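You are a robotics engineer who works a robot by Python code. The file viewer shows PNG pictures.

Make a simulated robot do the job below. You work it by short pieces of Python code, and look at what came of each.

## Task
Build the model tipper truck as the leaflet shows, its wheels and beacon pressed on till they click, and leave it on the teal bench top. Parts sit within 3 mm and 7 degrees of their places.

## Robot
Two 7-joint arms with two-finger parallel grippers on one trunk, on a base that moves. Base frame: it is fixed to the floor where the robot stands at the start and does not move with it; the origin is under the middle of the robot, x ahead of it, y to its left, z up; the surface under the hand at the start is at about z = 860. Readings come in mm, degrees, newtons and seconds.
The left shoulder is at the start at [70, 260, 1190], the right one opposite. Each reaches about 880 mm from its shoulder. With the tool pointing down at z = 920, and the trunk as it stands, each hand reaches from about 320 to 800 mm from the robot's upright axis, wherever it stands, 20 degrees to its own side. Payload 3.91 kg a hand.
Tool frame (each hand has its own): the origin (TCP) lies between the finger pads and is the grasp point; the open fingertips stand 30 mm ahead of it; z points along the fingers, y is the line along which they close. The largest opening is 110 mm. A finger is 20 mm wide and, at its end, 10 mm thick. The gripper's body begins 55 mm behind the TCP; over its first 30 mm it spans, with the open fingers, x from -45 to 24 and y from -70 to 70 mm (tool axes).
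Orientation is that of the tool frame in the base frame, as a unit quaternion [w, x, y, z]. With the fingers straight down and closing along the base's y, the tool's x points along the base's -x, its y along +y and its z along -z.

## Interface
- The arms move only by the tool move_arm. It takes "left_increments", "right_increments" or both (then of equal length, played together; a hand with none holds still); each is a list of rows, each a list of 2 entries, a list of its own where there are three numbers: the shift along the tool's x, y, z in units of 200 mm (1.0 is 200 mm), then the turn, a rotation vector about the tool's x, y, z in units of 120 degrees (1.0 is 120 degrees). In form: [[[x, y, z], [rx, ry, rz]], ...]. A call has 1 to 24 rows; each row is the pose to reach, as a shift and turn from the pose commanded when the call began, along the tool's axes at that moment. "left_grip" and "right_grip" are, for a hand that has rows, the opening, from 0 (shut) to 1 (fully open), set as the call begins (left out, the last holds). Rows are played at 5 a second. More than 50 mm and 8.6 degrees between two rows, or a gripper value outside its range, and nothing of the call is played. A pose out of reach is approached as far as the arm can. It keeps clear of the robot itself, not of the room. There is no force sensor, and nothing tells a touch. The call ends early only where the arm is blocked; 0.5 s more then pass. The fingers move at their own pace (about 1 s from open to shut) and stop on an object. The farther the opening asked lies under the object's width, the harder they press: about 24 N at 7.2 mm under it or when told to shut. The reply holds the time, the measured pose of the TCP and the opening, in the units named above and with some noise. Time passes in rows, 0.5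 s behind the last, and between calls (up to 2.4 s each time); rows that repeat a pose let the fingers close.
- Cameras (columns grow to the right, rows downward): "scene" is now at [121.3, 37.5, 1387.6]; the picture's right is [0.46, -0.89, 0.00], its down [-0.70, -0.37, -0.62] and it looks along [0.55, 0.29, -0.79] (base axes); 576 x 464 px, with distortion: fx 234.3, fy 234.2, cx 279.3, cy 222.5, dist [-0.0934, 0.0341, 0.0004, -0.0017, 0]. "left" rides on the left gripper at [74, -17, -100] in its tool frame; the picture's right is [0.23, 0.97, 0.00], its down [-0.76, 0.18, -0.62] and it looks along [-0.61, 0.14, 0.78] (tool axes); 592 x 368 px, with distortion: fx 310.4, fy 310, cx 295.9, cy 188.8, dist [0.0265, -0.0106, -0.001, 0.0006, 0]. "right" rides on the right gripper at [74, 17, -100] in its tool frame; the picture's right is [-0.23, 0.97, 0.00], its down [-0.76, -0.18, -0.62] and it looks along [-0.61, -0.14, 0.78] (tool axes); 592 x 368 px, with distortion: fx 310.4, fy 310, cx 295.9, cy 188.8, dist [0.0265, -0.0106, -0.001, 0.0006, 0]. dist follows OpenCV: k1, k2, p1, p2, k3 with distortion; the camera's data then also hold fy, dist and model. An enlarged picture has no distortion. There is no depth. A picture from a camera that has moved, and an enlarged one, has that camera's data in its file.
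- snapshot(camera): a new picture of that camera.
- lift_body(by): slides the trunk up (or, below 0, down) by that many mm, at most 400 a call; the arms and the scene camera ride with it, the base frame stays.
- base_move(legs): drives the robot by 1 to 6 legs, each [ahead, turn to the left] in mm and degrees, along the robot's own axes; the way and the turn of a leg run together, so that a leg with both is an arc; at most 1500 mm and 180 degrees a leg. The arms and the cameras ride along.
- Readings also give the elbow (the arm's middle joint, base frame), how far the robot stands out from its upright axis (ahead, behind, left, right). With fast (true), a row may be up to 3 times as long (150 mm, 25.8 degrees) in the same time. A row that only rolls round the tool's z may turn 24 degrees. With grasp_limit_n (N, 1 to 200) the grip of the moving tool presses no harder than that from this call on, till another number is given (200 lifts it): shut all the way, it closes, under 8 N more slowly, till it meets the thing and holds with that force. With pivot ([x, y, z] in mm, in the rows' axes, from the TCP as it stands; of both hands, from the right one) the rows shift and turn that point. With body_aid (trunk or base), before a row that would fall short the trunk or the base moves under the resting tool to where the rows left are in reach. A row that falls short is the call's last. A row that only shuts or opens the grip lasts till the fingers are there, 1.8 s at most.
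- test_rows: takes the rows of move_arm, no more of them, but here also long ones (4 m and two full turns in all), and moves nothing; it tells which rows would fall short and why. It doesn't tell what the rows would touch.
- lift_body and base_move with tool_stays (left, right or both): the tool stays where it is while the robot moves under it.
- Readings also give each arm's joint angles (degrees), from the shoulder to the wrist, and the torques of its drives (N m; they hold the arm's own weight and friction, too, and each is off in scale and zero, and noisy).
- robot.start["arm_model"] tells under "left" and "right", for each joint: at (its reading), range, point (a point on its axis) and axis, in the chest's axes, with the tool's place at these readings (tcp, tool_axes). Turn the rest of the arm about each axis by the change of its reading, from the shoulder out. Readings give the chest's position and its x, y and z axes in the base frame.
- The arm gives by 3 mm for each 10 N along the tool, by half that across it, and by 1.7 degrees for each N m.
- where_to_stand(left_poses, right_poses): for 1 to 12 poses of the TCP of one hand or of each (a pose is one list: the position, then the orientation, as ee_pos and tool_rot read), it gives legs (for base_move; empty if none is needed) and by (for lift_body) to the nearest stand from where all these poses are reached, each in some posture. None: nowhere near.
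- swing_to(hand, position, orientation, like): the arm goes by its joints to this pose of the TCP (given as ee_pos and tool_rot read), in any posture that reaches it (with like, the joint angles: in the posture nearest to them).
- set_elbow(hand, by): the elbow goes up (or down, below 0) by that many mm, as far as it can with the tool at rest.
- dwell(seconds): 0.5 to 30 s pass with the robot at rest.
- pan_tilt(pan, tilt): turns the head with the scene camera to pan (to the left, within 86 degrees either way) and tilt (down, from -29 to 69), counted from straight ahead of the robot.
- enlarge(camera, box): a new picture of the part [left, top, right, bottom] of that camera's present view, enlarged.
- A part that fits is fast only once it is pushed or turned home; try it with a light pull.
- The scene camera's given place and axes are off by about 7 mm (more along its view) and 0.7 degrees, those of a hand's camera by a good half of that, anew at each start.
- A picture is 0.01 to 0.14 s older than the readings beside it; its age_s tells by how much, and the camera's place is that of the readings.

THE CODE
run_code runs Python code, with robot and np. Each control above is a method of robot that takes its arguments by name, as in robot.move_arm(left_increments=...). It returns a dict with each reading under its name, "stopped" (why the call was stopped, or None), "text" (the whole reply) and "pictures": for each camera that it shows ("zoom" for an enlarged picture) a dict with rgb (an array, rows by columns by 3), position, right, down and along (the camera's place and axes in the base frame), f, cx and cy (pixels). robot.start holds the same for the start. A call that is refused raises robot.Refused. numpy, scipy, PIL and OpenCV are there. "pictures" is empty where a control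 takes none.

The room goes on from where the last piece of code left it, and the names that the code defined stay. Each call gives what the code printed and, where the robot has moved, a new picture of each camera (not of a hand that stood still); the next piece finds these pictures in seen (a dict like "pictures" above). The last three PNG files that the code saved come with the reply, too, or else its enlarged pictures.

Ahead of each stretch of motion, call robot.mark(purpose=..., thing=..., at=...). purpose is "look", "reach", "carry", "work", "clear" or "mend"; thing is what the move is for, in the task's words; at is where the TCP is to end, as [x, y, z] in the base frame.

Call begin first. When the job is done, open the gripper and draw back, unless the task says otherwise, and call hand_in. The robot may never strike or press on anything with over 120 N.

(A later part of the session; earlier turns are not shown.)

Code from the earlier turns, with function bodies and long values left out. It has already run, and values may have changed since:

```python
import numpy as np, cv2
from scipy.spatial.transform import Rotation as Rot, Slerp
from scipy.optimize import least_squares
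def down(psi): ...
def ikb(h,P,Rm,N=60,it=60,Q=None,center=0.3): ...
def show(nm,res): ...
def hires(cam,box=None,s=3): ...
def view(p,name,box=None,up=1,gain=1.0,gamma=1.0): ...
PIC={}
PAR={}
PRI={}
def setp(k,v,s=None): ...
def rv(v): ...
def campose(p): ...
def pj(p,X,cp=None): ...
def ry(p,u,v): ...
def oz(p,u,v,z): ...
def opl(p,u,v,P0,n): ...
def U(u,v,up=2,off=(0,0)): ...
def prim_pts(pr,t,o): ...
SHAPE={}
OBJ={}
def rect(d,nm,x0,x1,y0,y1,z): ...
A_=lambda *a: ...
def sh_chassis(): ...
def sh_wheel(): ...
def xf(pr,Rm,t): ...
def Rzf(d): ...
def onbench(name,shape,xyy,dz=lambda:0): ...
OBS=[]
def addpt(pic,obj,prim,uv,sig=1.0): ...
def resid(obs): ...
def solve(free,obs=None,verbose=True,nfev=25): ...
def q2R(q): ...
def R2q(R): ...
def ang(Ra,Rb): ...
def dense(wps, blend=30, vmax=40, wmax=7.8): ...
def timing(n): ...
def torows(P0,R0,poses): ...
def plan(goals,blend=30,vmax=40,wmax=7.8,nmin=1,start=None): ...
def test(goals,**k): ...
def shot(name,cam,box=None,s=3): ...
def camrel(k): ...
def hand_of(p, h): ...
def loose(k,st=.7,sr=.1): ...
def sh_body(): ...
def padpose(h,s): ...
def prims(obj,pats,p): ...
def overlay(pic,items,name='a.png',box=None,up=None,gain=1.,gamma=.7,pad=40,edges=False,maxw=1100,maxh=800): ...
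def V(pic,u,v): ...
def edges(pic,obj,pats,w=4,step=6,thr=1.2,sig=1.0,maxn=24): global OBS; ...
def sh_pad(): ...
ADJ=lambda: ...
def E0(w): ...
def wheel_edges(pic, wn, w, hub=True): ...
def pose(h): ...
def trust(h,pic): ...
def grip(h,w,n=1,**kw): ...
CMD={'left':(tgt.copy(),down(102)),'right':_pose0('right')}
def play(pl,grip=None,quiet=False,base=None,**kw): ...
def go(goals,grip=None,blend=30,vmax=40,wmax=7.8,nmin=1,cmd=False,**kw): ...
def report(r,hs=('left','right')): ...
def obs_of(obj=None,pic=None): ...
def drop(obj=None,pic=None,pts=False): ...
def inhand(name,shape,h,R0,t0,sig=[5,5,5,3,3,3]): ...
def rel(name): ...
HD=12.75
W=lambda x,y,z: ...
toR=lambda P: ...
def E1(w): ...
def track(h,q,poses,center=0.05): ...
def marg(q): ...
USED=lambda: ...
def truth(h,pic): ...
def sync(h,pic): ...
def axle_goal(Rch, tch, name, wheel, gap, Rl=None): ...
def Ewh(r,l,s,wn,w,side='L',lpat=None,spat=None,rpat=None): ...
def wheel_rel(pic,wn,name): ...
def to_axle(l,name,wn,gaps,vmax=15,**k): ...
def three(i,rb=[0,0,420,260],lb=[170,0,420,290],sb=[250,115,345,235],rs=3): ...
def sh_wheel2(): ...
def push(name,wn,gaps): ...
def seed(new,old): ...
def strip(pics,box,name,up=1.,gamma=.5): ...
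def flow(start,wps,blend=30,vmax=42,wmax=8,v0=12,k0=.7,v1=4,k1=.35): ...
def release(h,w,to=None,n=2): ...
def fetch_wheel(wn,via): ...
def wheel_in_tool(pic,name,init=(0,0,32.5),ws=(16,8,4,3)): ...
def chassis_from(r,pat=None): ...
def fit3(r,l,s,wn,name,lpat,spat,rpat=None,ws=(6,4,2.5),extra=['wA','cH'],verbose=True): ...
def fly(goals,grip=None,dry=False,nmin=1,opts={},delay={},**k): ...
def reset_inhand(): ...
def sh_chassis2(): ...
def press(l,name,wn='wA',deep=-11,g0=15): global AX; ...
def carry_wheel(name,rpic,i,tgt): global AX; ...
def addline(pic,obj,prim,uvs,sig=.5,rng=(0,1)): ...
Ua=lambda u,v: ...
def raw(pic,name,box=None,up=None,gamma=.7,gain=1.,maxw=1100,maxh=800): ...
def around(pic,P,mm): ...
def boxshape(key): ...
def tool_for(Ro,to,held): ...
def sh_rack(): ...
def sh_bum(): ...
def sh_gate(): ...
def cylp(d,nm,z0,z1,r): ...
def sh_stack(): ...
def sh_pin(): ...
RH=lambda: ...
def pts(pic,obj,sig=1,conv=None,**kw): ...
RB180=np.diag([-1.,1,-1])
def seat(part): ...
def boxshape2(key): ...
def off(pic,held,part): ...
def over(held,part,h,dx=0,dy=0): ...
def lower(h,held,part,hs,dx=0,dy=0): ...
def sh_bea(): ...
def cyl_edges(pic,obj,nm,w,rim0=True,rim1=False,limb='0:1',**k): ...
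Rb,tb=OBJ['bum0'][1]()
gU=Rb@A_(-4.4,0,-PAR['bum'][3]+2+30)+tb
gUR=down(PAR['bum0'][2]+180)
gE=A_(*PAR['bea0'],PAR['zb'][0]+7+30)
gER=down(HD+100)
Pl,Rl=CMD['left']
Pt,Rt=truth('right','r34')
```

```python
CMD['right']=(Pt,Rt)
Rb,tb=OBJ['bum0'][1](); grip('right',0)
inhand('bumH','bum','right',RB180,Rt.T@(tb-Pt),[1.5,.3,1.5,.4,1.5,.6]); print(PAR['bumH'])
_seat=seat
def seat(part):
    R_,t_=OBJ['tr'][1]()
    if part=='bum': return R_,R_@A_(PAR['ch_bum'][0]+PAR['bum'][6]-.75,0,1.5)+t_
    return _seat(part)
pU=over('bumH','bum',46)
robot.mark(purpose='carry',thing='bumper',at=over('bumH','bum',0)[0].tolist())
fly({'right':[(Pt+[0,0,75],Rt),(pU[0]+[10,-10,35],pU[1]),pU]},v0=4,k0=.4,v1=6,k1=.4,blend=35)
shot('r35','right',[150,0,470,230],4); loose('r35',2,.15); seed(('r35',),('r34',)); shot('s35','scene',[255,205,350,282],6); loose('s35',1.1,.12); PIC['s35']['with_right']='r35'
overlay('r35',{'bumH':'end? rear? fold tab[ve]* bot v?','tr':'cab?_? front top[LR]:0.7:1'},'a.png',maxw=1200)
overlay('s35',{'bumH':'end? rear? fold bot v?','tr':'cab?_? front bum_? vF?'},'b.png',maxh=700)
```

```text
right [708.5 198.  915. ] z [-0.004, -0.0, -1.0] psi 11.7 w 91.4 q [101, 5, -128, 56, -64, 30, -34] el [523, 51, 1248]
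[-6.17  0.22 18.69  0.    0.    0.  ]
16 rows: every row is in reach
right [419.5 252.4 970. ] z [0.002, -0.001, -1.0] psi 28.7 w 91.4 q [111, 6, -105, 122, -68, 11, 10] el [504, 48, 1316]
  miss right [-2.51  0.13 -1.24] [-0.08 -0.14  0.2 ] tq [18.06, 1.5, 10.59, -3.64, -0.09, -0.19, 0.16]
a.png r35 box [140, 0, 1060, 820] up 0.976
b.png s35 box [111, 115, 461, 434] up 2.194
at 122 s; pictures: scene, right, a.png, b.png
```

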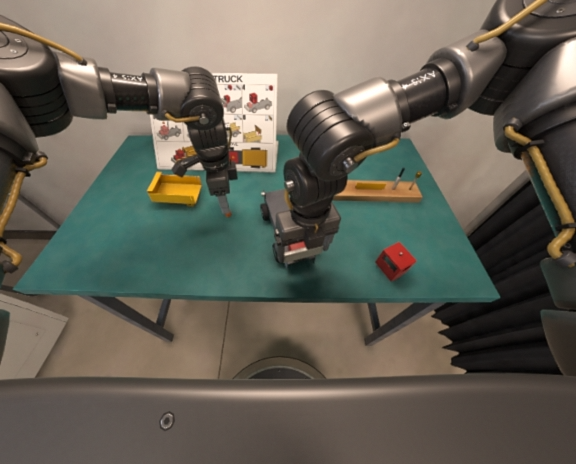

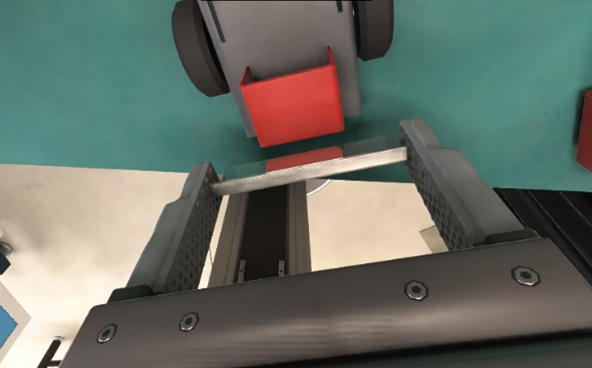

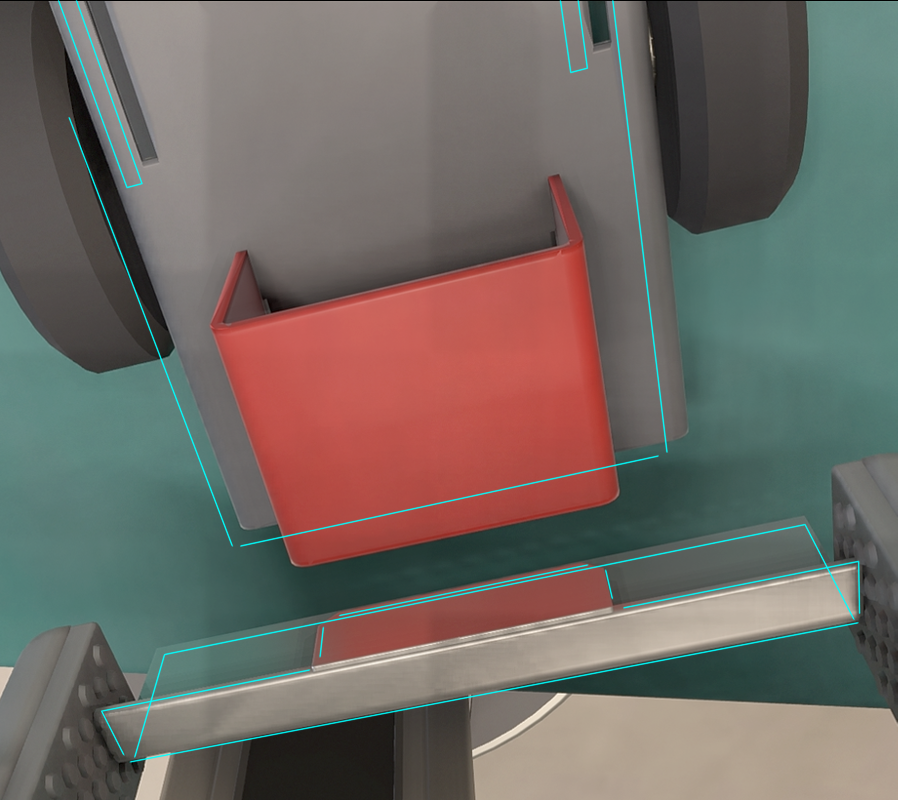

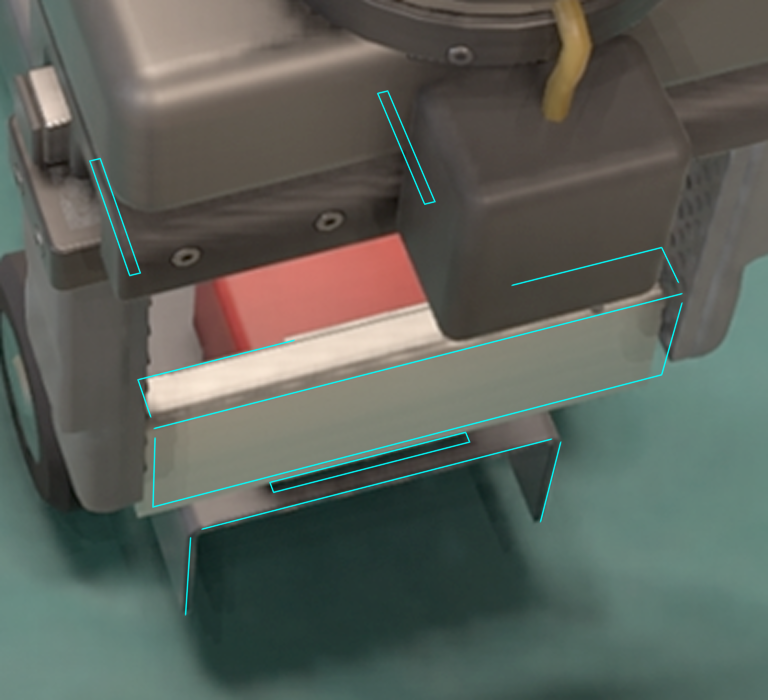

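```python
shot('r35z','right',[200,120,420,205],6)['adj']='adj_r35'
raw('r35z','a.png',box=[40,170,700,500],up=2,gamma=.7); raw('r35z','b.png',box=[680,40,1320,370],up=2,gamma=.7)
```

```text
a.png r35z box [40, 170, 700, 500] up 2.000
b.png r35z box [680, 40, 1320, 370] up 2.000
at 122 s; pictures: a.png, b.png
```

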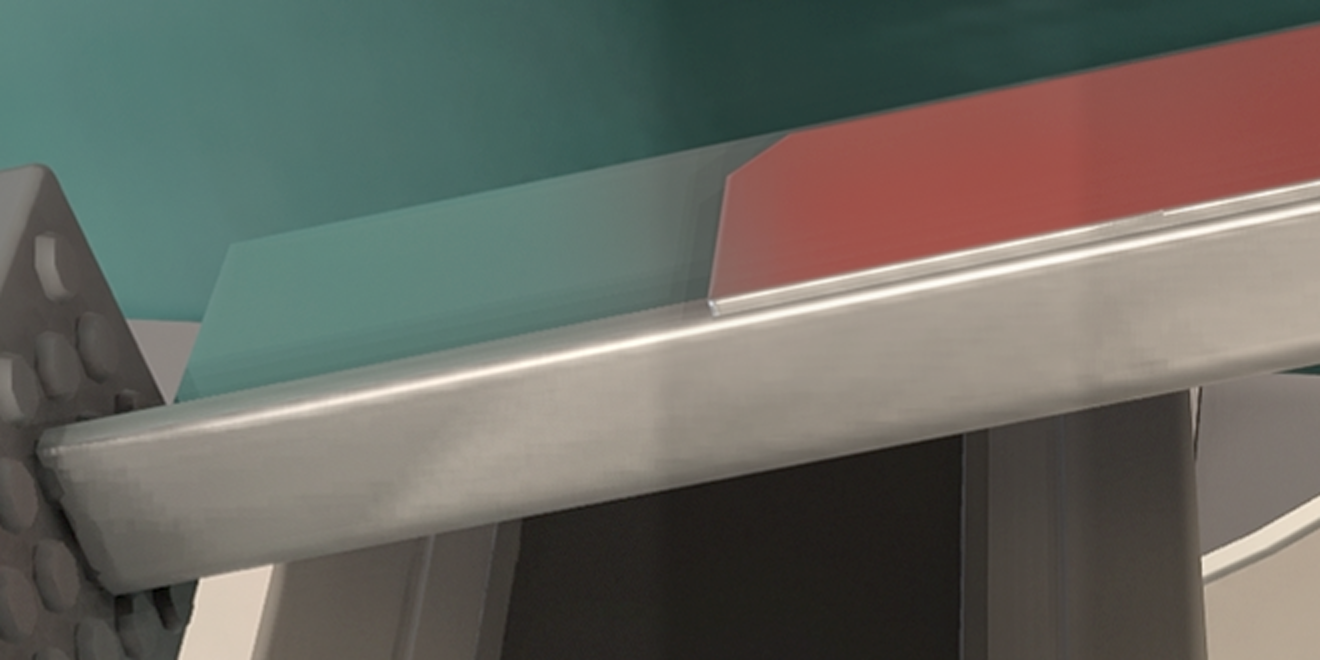

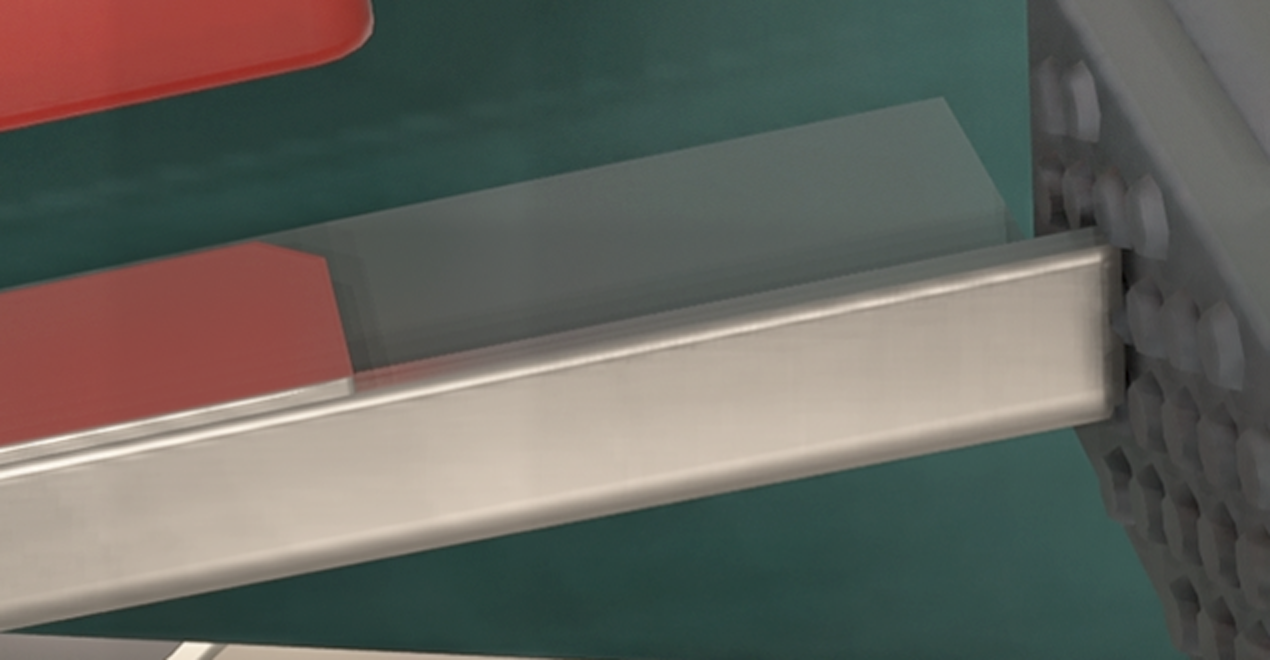

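```python
def sh_bum2():
    d=sh_bum(); L,w,hp,hv,tl,th,tx=PAR['bum']
    for s,n in [(1,'L'),(-1,'R')]:
        d['low'+n]=('s',A_(-w,s*(tl/2+1),-1.5),A_(-w,s*(L/2-1),-1.5)); d['ib'+n]=('p',A_(-1.5,s*L/2,-hp)); d['tabk'+n]=('p',A_(-tx,s*tl/2,-th+2)); d['tabu'+n]=('p',A_(-tx,s*tl/2,-.75))
    d['ibot']=('s',A_(-1.5,-L/2,-hp),A_(-1.5,L/2,-hp)); d['fold']=('s',A_(-.6,-L/2,-.5),A_(-.6,L/2,-.5))
    return d
SHAPE['bum']=sh_bum2
drop('bum0'); PAR['bum'][:]=[92,8.1,27.5,15,36,11.5,8.85]; PRI['bum']=(PAR['bum'].copy(),A_(.15,.5,2,5,.3,1,.5))
OBJ['bonS']=('bon',lambda p=None:seat('bon'))
Ua=lambda u,v:U(u,v,2,(40,170)); Ub=lambda u,v:U(u,v,2,(680,40))
pts('r35z','bumH',1,Ua,ibR=(231,243),tabkR=(727,176),tabuR=(710,301),tBR=(42,450)); pts('r35z','bumH',1,Ub,ibL=(944,97),tabkL=(326,259),tabuL=(352,377),tBL=(1117,248))
pts('s35','bumH',.7,bR=(137,517),bL=(654,375))
pts('r35','bonS',2,bBR=(236,252),bBL=(560,175),tFR=(294,565),tFL=(618,499)); pts('r35','tr',2,tFR=(243,528),tFL=(688,436))
drop('tr','s31 l31 l31z l32 l33'); FU=['tr','bumH','bum','adj_r35','adj_s35']
edges('s35','tr','bum_[fl] front vF?',3)
solve(FU,obs_of(pic='r35 r35z s35 s34'),False)
for w in (3.5,2.5):
    edges('r35z','bumH','fold:0.05:0.9 tabv? tabe ibot:0:0.25 ibot:0.75:1 iv?:0.6:1',w); edges('r35z','bumH','lowR',w)
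    edges('r35','tr','cabR_[rlf] cabL_f topR:0.86:1 topL:0.78:1 front:0:0.1 front:0.85:1',w); edges('r35','bonS','top[FB] vB? ivB?',w)
    edges('s35','bumH','bot vL rearR endR',2.5)
    solve(FU,obs_of(pic='r35 r35z s35 s34'),w<3)
off('r35','bumH','bum')
overlay('r35',{'bumH':'end? rear? fold tab[ve]* ibot','tr':'cab?_? front top[LR]:0.7:1','bonS':'top[FB] vB?'},'a.png',maxw=1200,maxh=950,edges=True)
overlay('s35',{'bumH':'end? rear? fold bot v?','tr':'front bum_? vF?'},'b.png',maxh=600,edges=True)
```

```text
tr [525.55 308.07 208.33] +- [0.08 0.1  0.07]
bumH [-3.31  0.04 15.47 -0.04 -3.73 -0.06] +- [0.12 0.03 0.16 0.06 0.21 0.03]
bum [91.51  8.3  27.09 15.   36.11 13.21  8.61] +- [0.08 0.04 0.15 5.   0.06 0.16 0.07]
adj_r35 [-0.59  3.11  1.38  0.27 -0.   -0.15] +- [0.21 0.18 0.09 0.06 0.07 0.07]
adj_s35 [ 0.53  0.85  0.99  0.09 -0.04 -0.09] +- [0.74 0.78 0.87 0.08 0.08 0.09]
med px {'s34': 0.51, 'r35z': 0.09, 's35': 0.51, 'r35': 0.53}
bum off seat: fwd 0.35 left -0.26 up 47.59 | roll 0.26 pitch -3.69 yaw 0.48
a.png r35 box [155, 0, 1064, 821] up 1.157
b.png s35 box [126, 190, 453, 435] up 2.449
at 122 s; pictures: a.png, b.png
```

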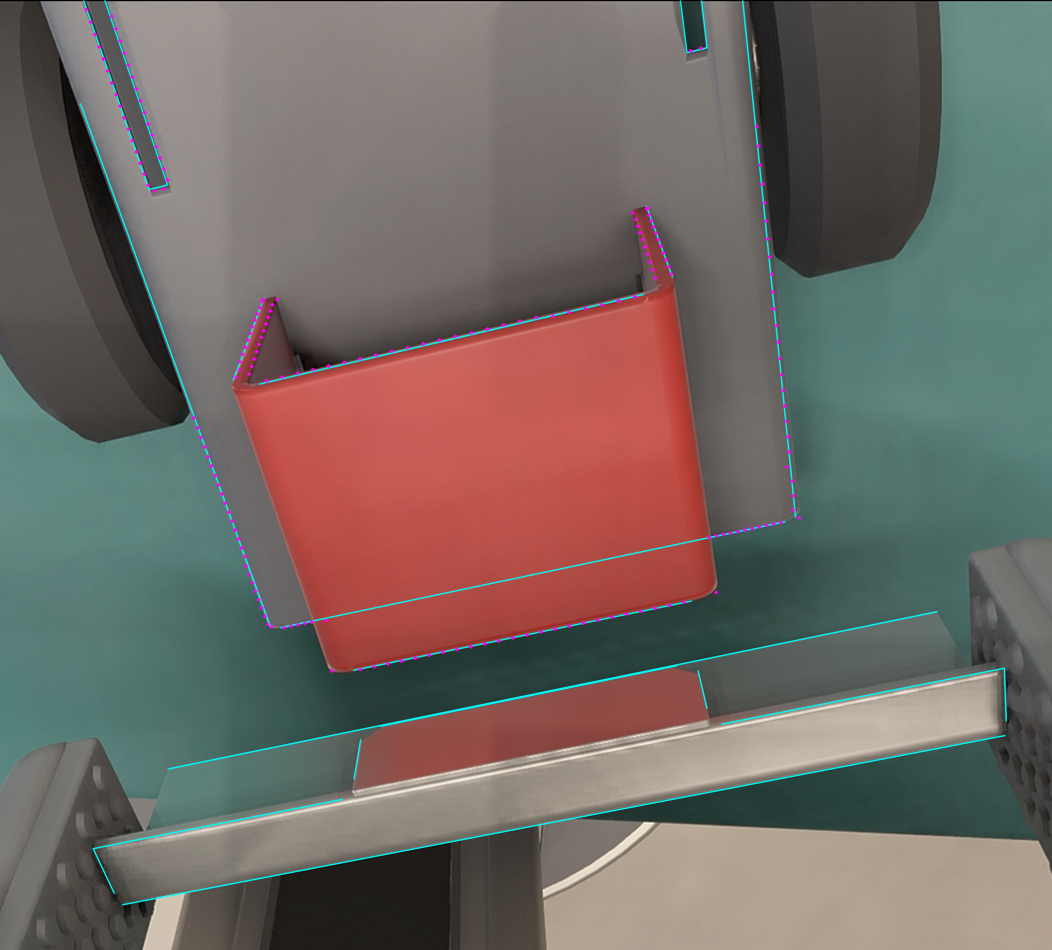

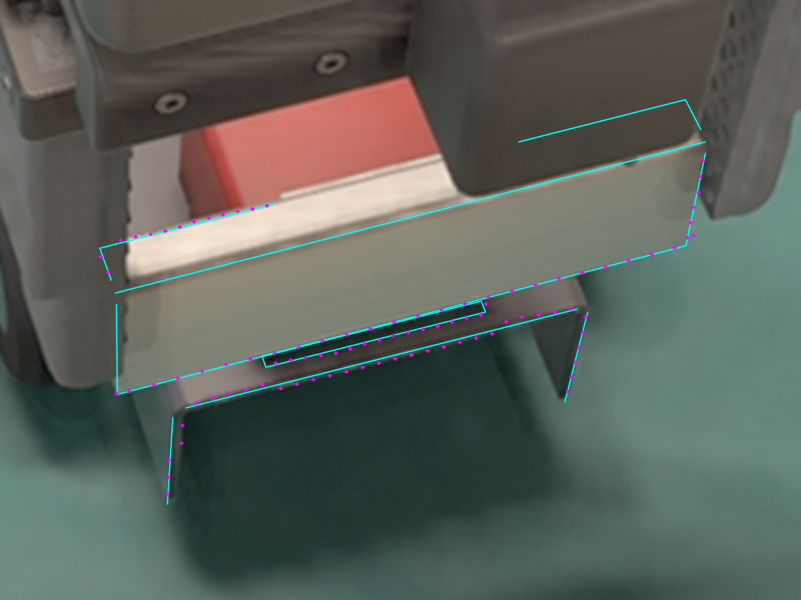

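```python
setp('bum1',[704.9,194.7,897.5,0,0,191.57],[3,3,3,.3,5,1])
OBJ['bum1']=('bum',lambda p=None:(Rzf(PAR['bum1'][5])@rv([PAR['bum1'][3],PAR['bum1'][4],0]),PAR['bum1'][:3].copy()))
raw('l6b','a.png',box=[350,120,530,260],up=5,gamma=.8); raw('l6b','b.png',box=[150,420,330,560],up=5,gamma=.8)
overlay('l2',{'bum1':'tB? tF? r?'},'c.png',box=[980,250,1188,620],up=2.2)
```

```text
a.png l6b box [350, 120, 530, 260] up 5.000
b.png l6b box [150, 420, 330, 560] up 5.000
c.png l2 box [980, 250, 1188, 620] up 2.200
at 122 s; pictures: a.png, b.png, c.png
```

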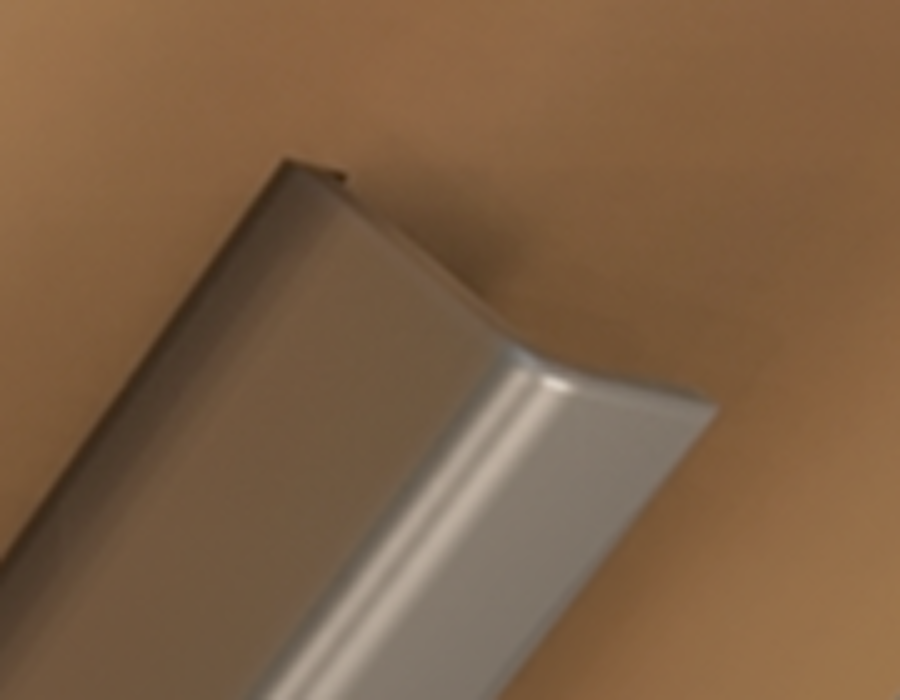

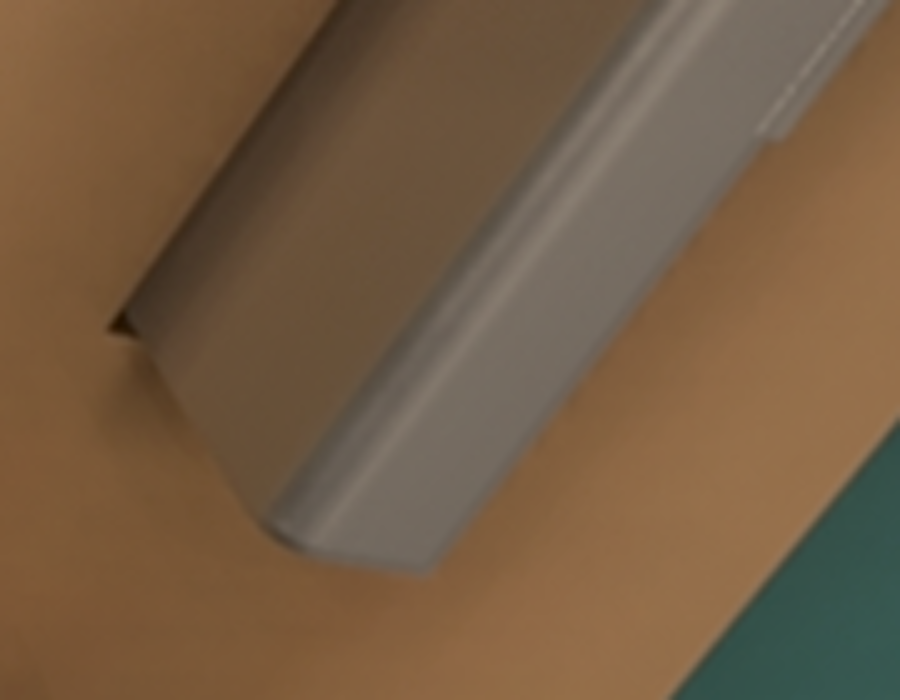

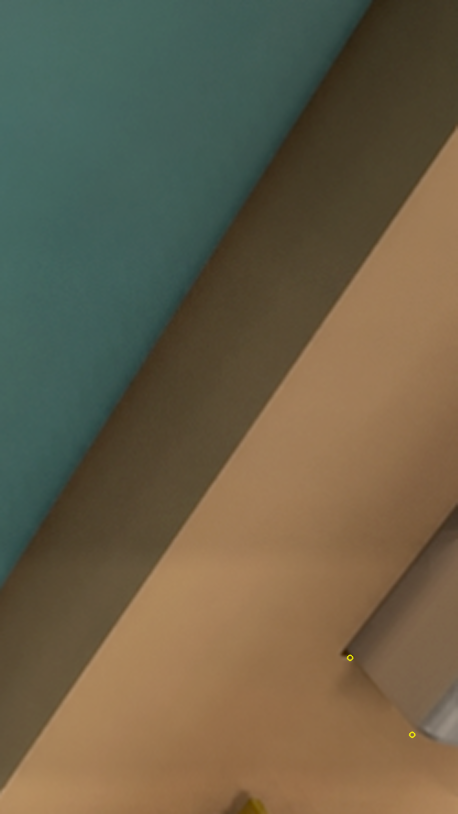

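```python
Ua=lambda u,v:U(u,v,5,(350,120)); Ub=lambda u,v:U(u,v,5,(150,420))
drop('bum1')
pts('l6b','bum1',.6,Ua,tBR=(718,407)); pts('l6b','bum1',.6,Ub,tBL=(432,574),tabuL=(782,138))
addline('l6b','bum1','vR',[Ua(310,178),Ua(495,340)],.5); addline('l6b','bum1','vL',[Ub(145,345),Ub(262,520)],.5)
addline('l6b','bum1','rearR',[Ua(500,697)],.5); addline('l6b','bum1','rearL',[Ub(600,357)],.5)
pts('s30','bum1',.8,tBR=(138,252),tBL=(431,257),tFR=(138,270),tFL=(433,275))
PIC['r31']['_v']=([235,167],1.558); pts('r31','bum1',1.5,tFR=(180,250),tFL=(892,95),tabuR=(367,147),tabuL=(655,84))
PIC['r34']['_v']=([176,92],1.717); pts('r34','bum1',1.5,tFR=(143,450),tFL=(1119,266),tabuR=(398,329),tabuL=(792,252),tabkR=(405,272),tabkL=(779,200))
OB=lambda:obs_of('rack0 gate0 stack0 pin0 bum1')
FV=['bum1','bum','rack0','adj_s30','adj_l6','adj_r31','adj_r34']
solve(FV,OB(),False)
for w in (3,2):
    for pic in ['r31','r34']: edges(pic,'bum1','end? low? fold tabe tabv?',w)
    solve(FV,OB(),w<3)
Rb,tb=OBJ['bum1'][1](); Rt,Pt=hand_of(PIC['r34'],'right'); print(Rt.T@(tb-Pt),np.degrees(Rot.from_matrix(Rt.T@Rb@RB180.T).as_rotvec()))
overlay('l6b',{'bum1':'end? rear? fold v? tabu?'},'a.png',maxh=800); overlay('r34',{'bum1':'end? low? fold tab[ve]*'},'b.png',maxw=1300,edges=True)
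```

```text
bum1 [705.43 194.72 897.52  -0.14   0.81 191.51] +- [0.26 0.19 0.19 0.11 0.97 0.08]
bum [91.95  8.77 27.46 15.   36.07 11.67  8.93] +- [0.12 0.07 2.   5.   0.11 0.29 0.12]
rack0 [731.94  87.39 191.57] +- [0.23 0.17 0.06]
adj_s30 [-0.14  0.2  -1.64  0.02  0.12  0.01] +- [0.82 0.89 0.8  0.07 0.06 0.06]
adj_l6 [ 0.15  0.85  0.56 -0.05  0.03  0.02] +- [0.58 0.58 0.51 0.1  0.1  0.1 ]
adj_r31 [ 2.49  1.64 -0.62  0.02  0.01  0.1 ] +- [0.48 0.48 0.31 0.12 0.12 0.07]
adj_r34 [ 1.65 -0.12  0.35 -0.03  0.03  0.06] +- [0.42 0.42 0.3  0.14 0.14 0.08]
med px {'s30': 0.36, 'r4': 0.51, 'l6b': 0.6, 'r31': 0.15, 'r34': 0.1}
[-4.78  0.3  16.67] [0.1  1.16 0.11]
a.png l6b box [126, 90, 533, 574] up 1.653
b.png r34 box [198, 160, 868, 396] up 1.940
at 122 s; pictures: a.png, b.png
```

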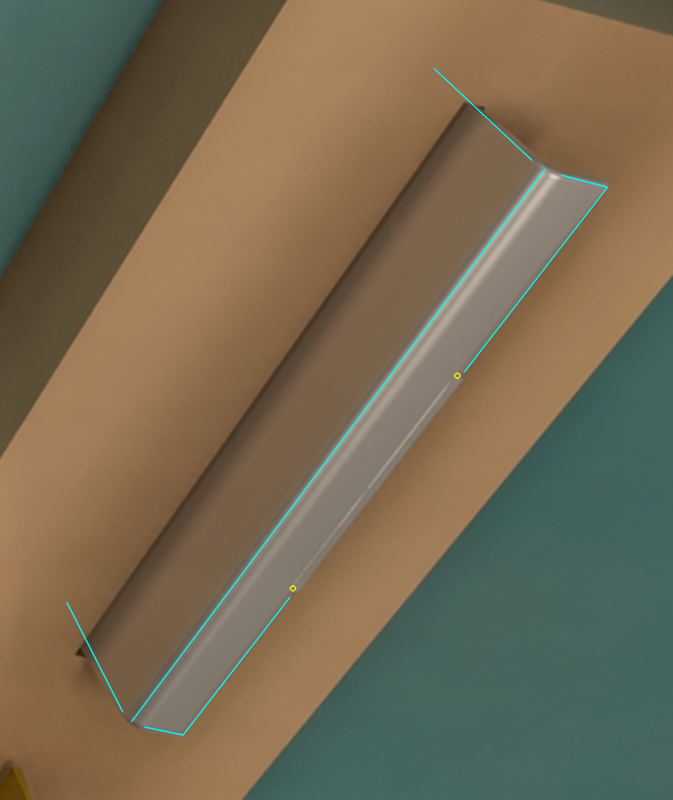

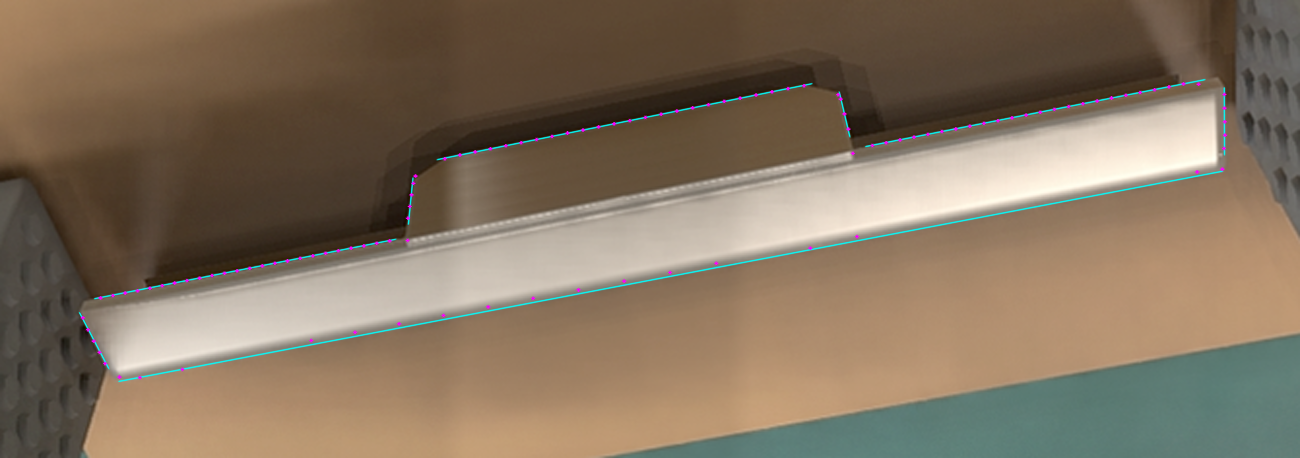

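```python
OBS[:]=[o for o in OBS if not(o['obj']=='bumH' and o['prim'] in('tBR','tBL','lowR','endR','rearR'))]
PRI['bumH']=(A_(-4.78,0,16.67,0,0,0),A_(.7,.3,.7,.4,2.5,.6))
OB2=lambda:OB()+obs_of(pic='r35 r35z s35 s34'); FW=list(dict.fromkeys(FV+FU))
solve(FW,OB2(),False)
edges('r35z','bumH','lowR lowL:0.2:1',2.5); edges('s35','bumH','rearR:0:0.8',2)
solve(FW,OB2()); off('r35','bumH','bum')
overlay('r35z',{'bumH':'end? low? fold tab[ve]* ibot iv?'},'a.png',maxw=1400,edges=True)
overlay('s35',{'bumH':'end? rear? fold bot v? tabu?','tr':'front bum_? vF?'},'b.png',maxh=600,edges=True)
```

```text
bum1 [705.57 194.84 897.87  -0.13  -2.11 191.51] +- [0.25 0.19 0.16 0.11 0.32 0.08]
bum [91.64  8.59 25.33 15.   36.29 12.34  8.92] +- [0.07 0.04 0.19 5.   0.06 0.14 0.07]
rack0 [731.88  87.36 191.57] +- [0.23 0.17 0.06]
adj_s30 [-0.19  0.16 -1.68  0.03  0.12  0.02] +- [0.82 0.89 0.8  0.07 0.06 0.06]
adj_l6 [ 0.41  0.78  1.2  -0.04  0.05 -0.  ] +- [0.58 0.58 0.48 0.1  0.1  0.09]
adj_r31 [ 2.39  1.41 -0.24 -0.05  0.02  0.11] +- [0.48 0.47 0.29 0.12 0.12 0.07]
adj_r34 [1.65 0.11 0.68 0.05 0.01 0.05] +- [0.42 0.42 0.27 0.14 0.14 0.08]
tr [525.54 308.09 208.36] +- [0.07 0.1  0.07]
bumH [-4.42 -0.04 16.98 -0.14 -1.11 -0.13] +- [0.13 0.03 0.18 0.06 0.3  0.04]
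adj_r35 [-0.59  3.21  1.47  0.31  0.01 -0.18] +- [0.21 0.18 0.09 0.06 0.07 0.07]
adj_s35 [ 0.36  0.23  0.13  0.06 -0.02 -0.07] +- [0.77 0.78 0.91 0.08 0.08 0.1 ]
med px {'s30': 0.31, 'r4': 0.55, 'l6b': 0.35, 'r31': 0.19, 'r34': 0.13, 's34': 0.52, 'r35z': 0.1, 's35': 0.43, 'r35': 0.54}
bum off seat: fwd 1.21 left -0.33 up 46.01 | roll 0.35 pitch -1.03 yaw 0.55
a.png r35z box [22, 47, 1275, 506] up 1.117
b.png s35 box [126, 194, 453, 435] up 2.490
at 122 s; pictures: a.png, b.png
```

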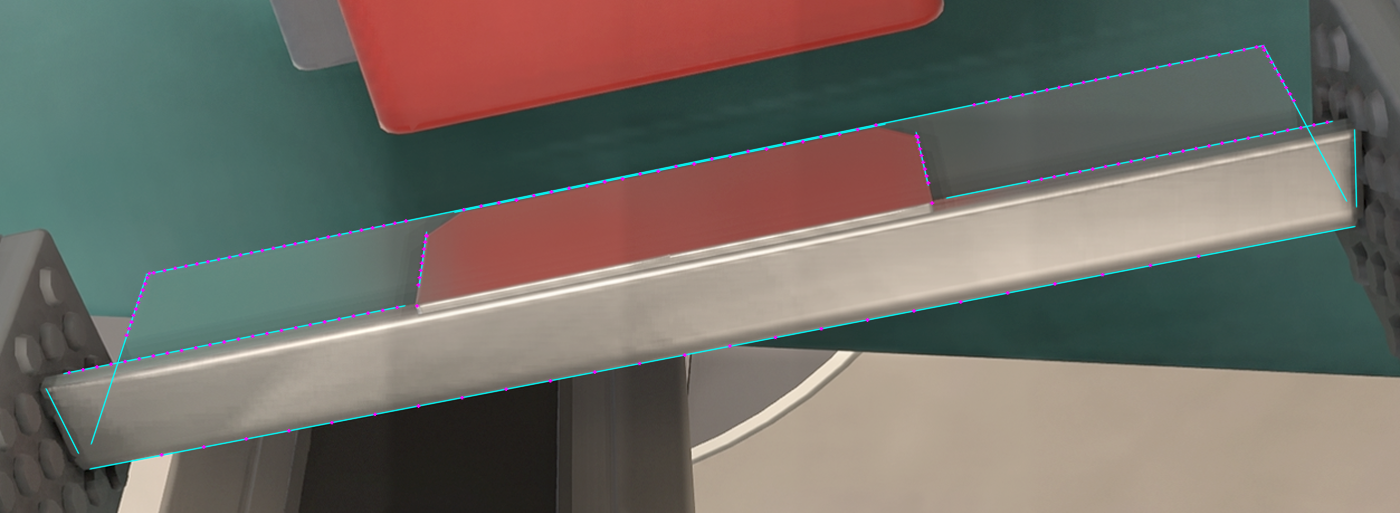

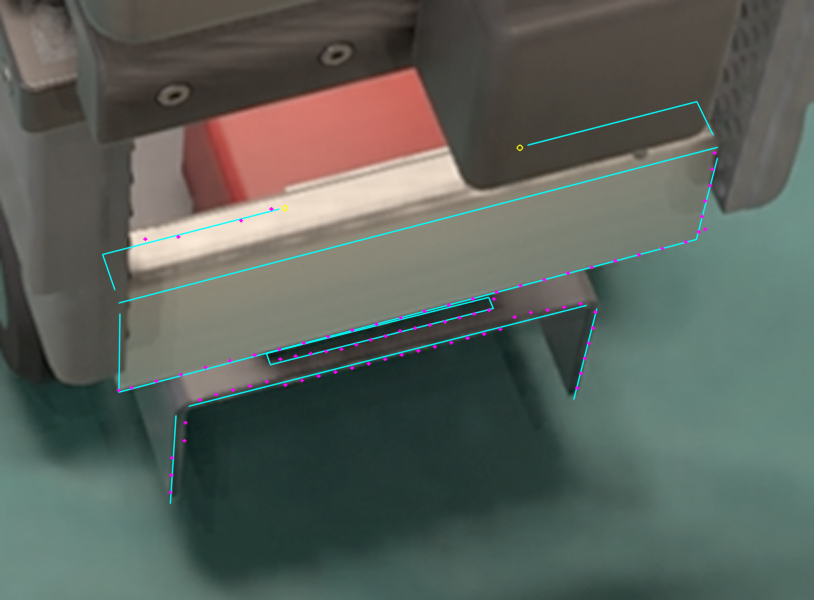

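```python
OBS[:]=[o for o in OBS if not(o['obj']=='bumH' and o['pic']=='s35' and o['prim']=='rearR')]
addline('s35','bumH','rearR',[V('s35',135,231),V('s35',200,214),V('s35',275,195)],.2); addpt('s35','bumH','tabuR',V('s35',285,187),.4)
solve(FW,OB2()); off('r35','bumH','bum')
overlay('r35z',{'bumH':'end? low? fold tab[ve]* ibot iv?'},'a.png',maxw=1400,edges=True)
overlay('s35',{'bumH':'end? rear? fold bot v? tabu?','tr':'front bum_? vF?'},'b.png',maxh=600,edges=True)
```

```text
bum1 [705.58 194.85 897.88  -0.13  -2.23 191.51] +- [0.25 0.19 0.16 0.11 0.35 0.08]
bum [91.63  8.57 25.44 15.   36.27 12.38  8.91] +- [0.07 0.04 0.24 5.   0.06 0.15 0.07]
rack0 [731.88  87.36 191.57] +- [0.23 0.18 0.06]
adj_s30 [-0.19  0.16 -1.69  0.03  0.12  0.02] +- [0.82 0.89 0.8  0.07 0.06 0.06]
adj_l6 [ 0.42  0.78  1.23 -0.04  0.05 -0.  ] +- [0.58 0.58 0.48 0.1  0.1  0.09]
adj_r31 [ 2.38  1.4  -0.22 -0.05  0.02  0.11] +- [0.48 0.48 0.29 0.12 0.12 0.07]
adj_r34 [1.66 0.13 0.69 0.06 0.   0.05] +- [0.42 0.42 0.27 0.14 0.14 0.08]
tr [525.54 308.09 208.36] +- [0.07 0.1  0.07]
bumH [-4.36 -0.03 16.89 -0.13 -1.28 -0.12] +- [0.16 0.03 0.22 0.06 0.37 0.04]
adj_r35 [-0.57  3.2   1.46  0.3   0.   -0.18] +- [0.21 0.18 0.09 0.06 0.07 0.07]
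adj_s35 [ 0.27  0.3   0.12  0.06 -0.02 -0.08] +- [0.73 0.79 0.9  0.08 0.08 0.1 ]
med px {'s30': 0.32, 'r4': 0.55, 'l6b': 0.35, 'r31': 0.19, 'r34': 0.14, 's34': 0.52, 'r35z': 0.11, 's35': 0.45, 'r35': 0.55}
bum off seat: fwd 1.15 left -0.32 up 46.11 | roll 0.34 pitch -1.21 yaw 0.55
a.png r35z box [22, 47, 1275, 506] up 1.117
b.png s35 box [126, 194, 453, 435] up 2.490
at 122 s; pictures: a.png, b.png
```

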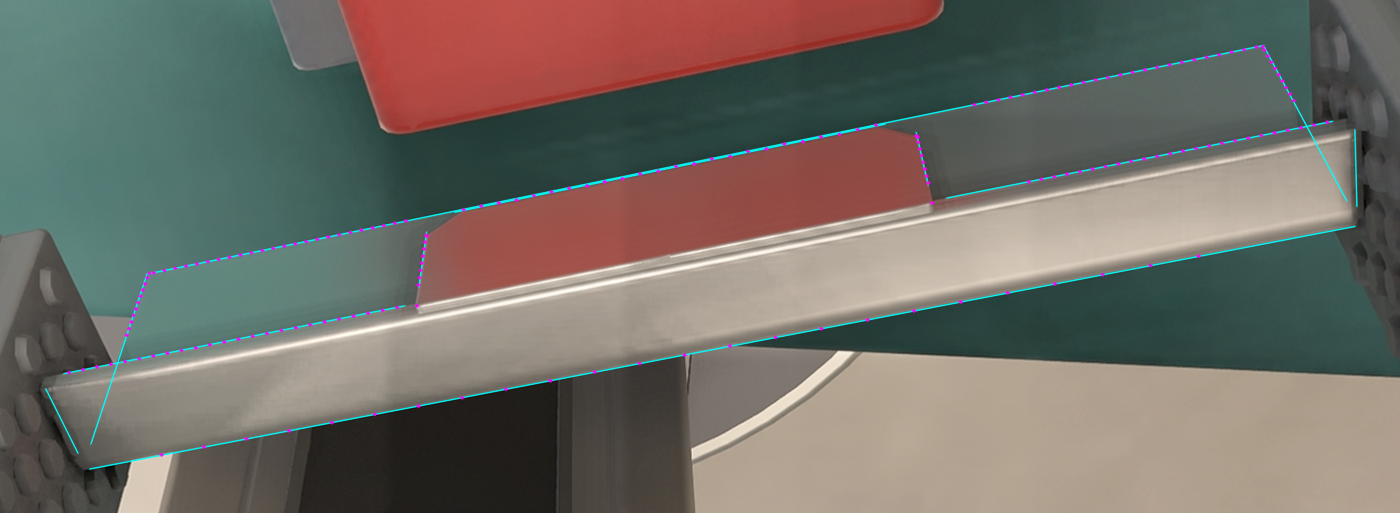

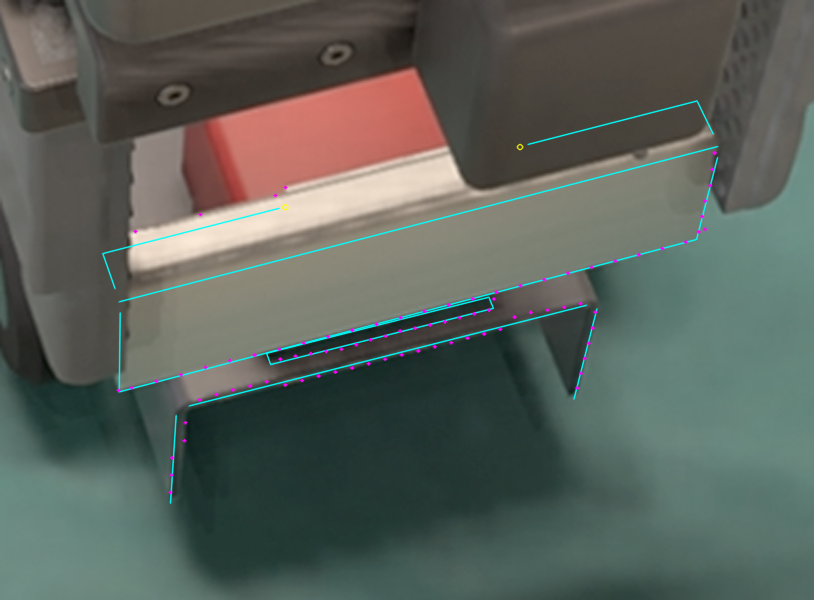

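```python
PRI['bumH']=(A_(-4,0,16.2,0,-2.8,0),A_(.7,.3,.7,.4,.05,.6)); solve(FW,OB2(),False); print(PAR['bumH'],PAR['bum']); off('r35','bumH','bum')
sync('right','r35'); TH=PAR['bum'][5]-1.5
fly({'right':[over('bumH','bum',40,.6),over('bumH','bum',TH+2.5)]},v0=4,k0=.2,v1=1.2,k1=.2,blend=4)
shot('r36','right',[170,0,450,215],4); loose('r36',2,.15); seed(('r36',),('r35',)); shot('s36','scene',[255,205,350,282],6); loose('s36',1.1,.12); seed(('s36',),('s35',)); PIC['s36']['with_right']='r36'
overlay('r36',{'bumH':'end? low? fold tab[ve]* ibot','tr':'cab?_? front top[LR]:0.7:1','bonS':'top[FB] vB?'},'a.png',maxw=1200)
overlay('s36',{'bumH':'end? rear? fold bot v?','tr':'front vF?'},'b.png',maxh=600)
```

```text
[-3.78  0.08 16.09  0.03 -2.79 -0.02] [91.58  8.42 26.45 15.   36.03 12.24  9.08]
bum off seat: fwd 0.37 left -0.22 up 46.95 | roll 0.20 pitch -2.73 yaw 0.45
r35 true-cmd [-2.37 -0.91 -1.64] [-0.17 -0.15  0.29] true-ee [ 0.13 -1.04 -0.4 ]
11 rows: every row is in reach
right [419.  252.1 936.2] z [0.04, 0.022, -0.999] psi 28.5 w 91.4 q [107, 5, -108, 124, -68, 3, 11] el [512, 52, 1291]
  miss right [-0.43  1.2   0.15] [-0.02  0.19  0.15] tq [18.21, 1.84, 10.55, -3.15, -0.17, -0.16, 0.09]
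a.png r36 box [1, 0, 984, 821] up 0.974
b.png s36 box [126, 240, 441, 435] up 3.077
at 125 s; pictures: scene, right, a.png, b.png
```

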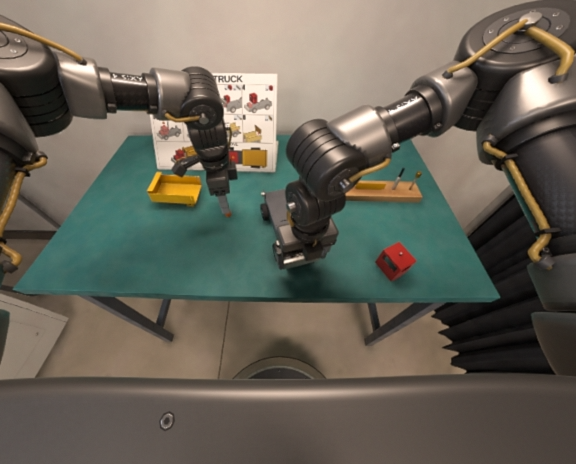

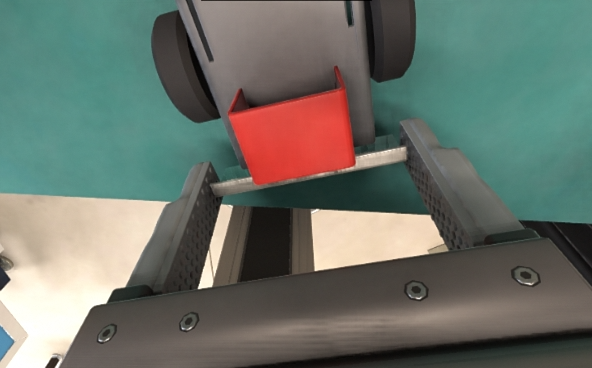

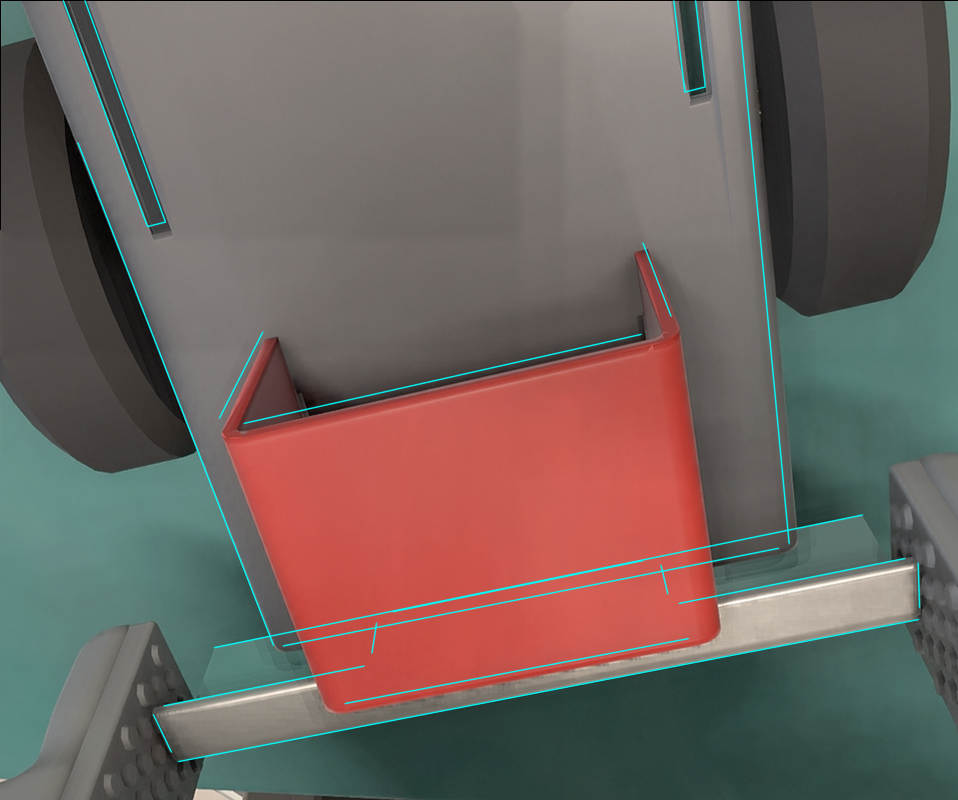

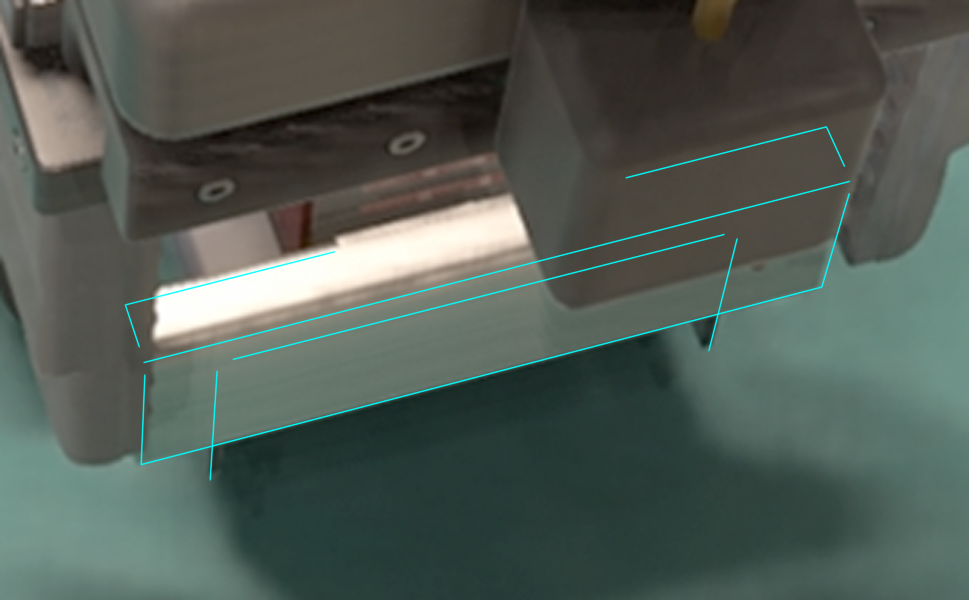

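```python
pts('r36','bonS',2,bBR=(265,339),bBL=(645,251)); pts('r36','tr',2,tFL=(796,545))
solve(['adj_r36'],obs_of(pic='r36'),False); drop(pic='r36')
for w in (4,2.5):
    edges('r36','tr','cabR_[rlf] cabL_[rlf] topR:0.86:1 topL:0.78:1 front:0:0.04 front:0.88:1',w); edges('r36','bonS','top[FB] vB? ivB?',w); solve(['adj_r36'],obs_of(pic='r36'),w<3)
d=off('r36','bumH','bum')
overlay('r36',{'bumH':'low? fold ibot iv?','tr':'cab?_? front top[LR]:0.7:1','bonS':'top[FB] vB?'},'a.png',maxw=1200,maxh=1000,edges=True)
```

```text
adj_r36 [-1.13  2.51  2.03  0.36 -0.01 -0.09] +- [0.15 0.11 0.06 0.05 0.06 0.03]
med px {'r36': 0.62}
bum off seat: fwd 1.07 left -0.69 up 13.05 | roll -0.14 pitch 0.06 yaw 0.18
a.png r36 box [4, 0, 983, 821] up 1.218
at 125 s; pictures: a.png
```

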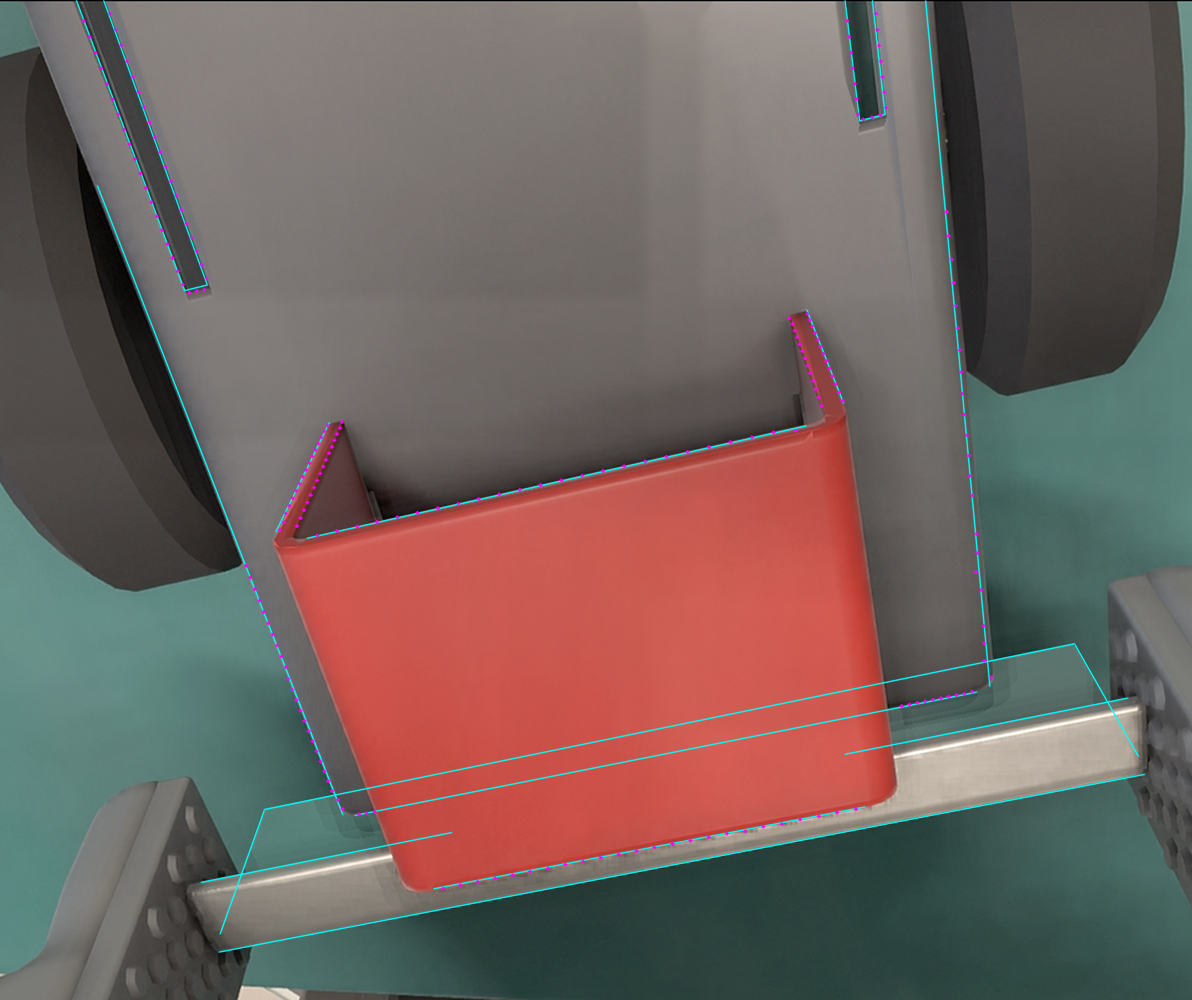

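```python
sync('right','r36'); robot.mark(purpose='work',thing='bumper',at=over('bumH','bum',0)[0].tolist())
lower('right','bumH','bum',[12.8,12.4,11.7,11,10.2,9.4,8.6,8])
def remeasure(i,prev):
    k=f'r{i}'; shot(k,'right',[170,0,450,215],4); loose(k,2,.15)
    # start from the commanded pose
    def f(x):
        PAR['adj_'+k][:]=x; Rt,P=hand_of(PIC[k],'right'); return np.r_[P-CMD['right'][0],np.degrees(Rot.from_matrix(Rt@CMD['right'][1].T).as_rotvec())*3]
    least_squares(f,np.zeros(6)); return k
k=remeasure(37,'r36')
overlay(k,{'bumH':'low? fold ibot iv?','tr':'cab?_? front top[LR]:0.7:1','bonS':'top[FB] vB?'},'a.png',maxw=1200,maxh=900)
```

```text
r36 true-cmd [-1.27  0.06 -0.19] [0.15 0.01 0.18] true-ee [-0.84 -1.14 -0.33]
right [418.5 252.  932.9] z [0.042, 0.023, -0.999] psi 28.0 w 91.4 q [106, 5, -108, 123, -68, 2, 11] el [511, 52, 1287]
  miss right [-0.93  1.1   2.09] [ 0.02  0.08 -0.33] tq [16.73, 0.64, 9.93, -2.52, 0.05, -0.08, 0.05]
a.png r37 box [0, 0, 983, 821] up 1.096
at 127 s; pictures: scene, right, a.png
```

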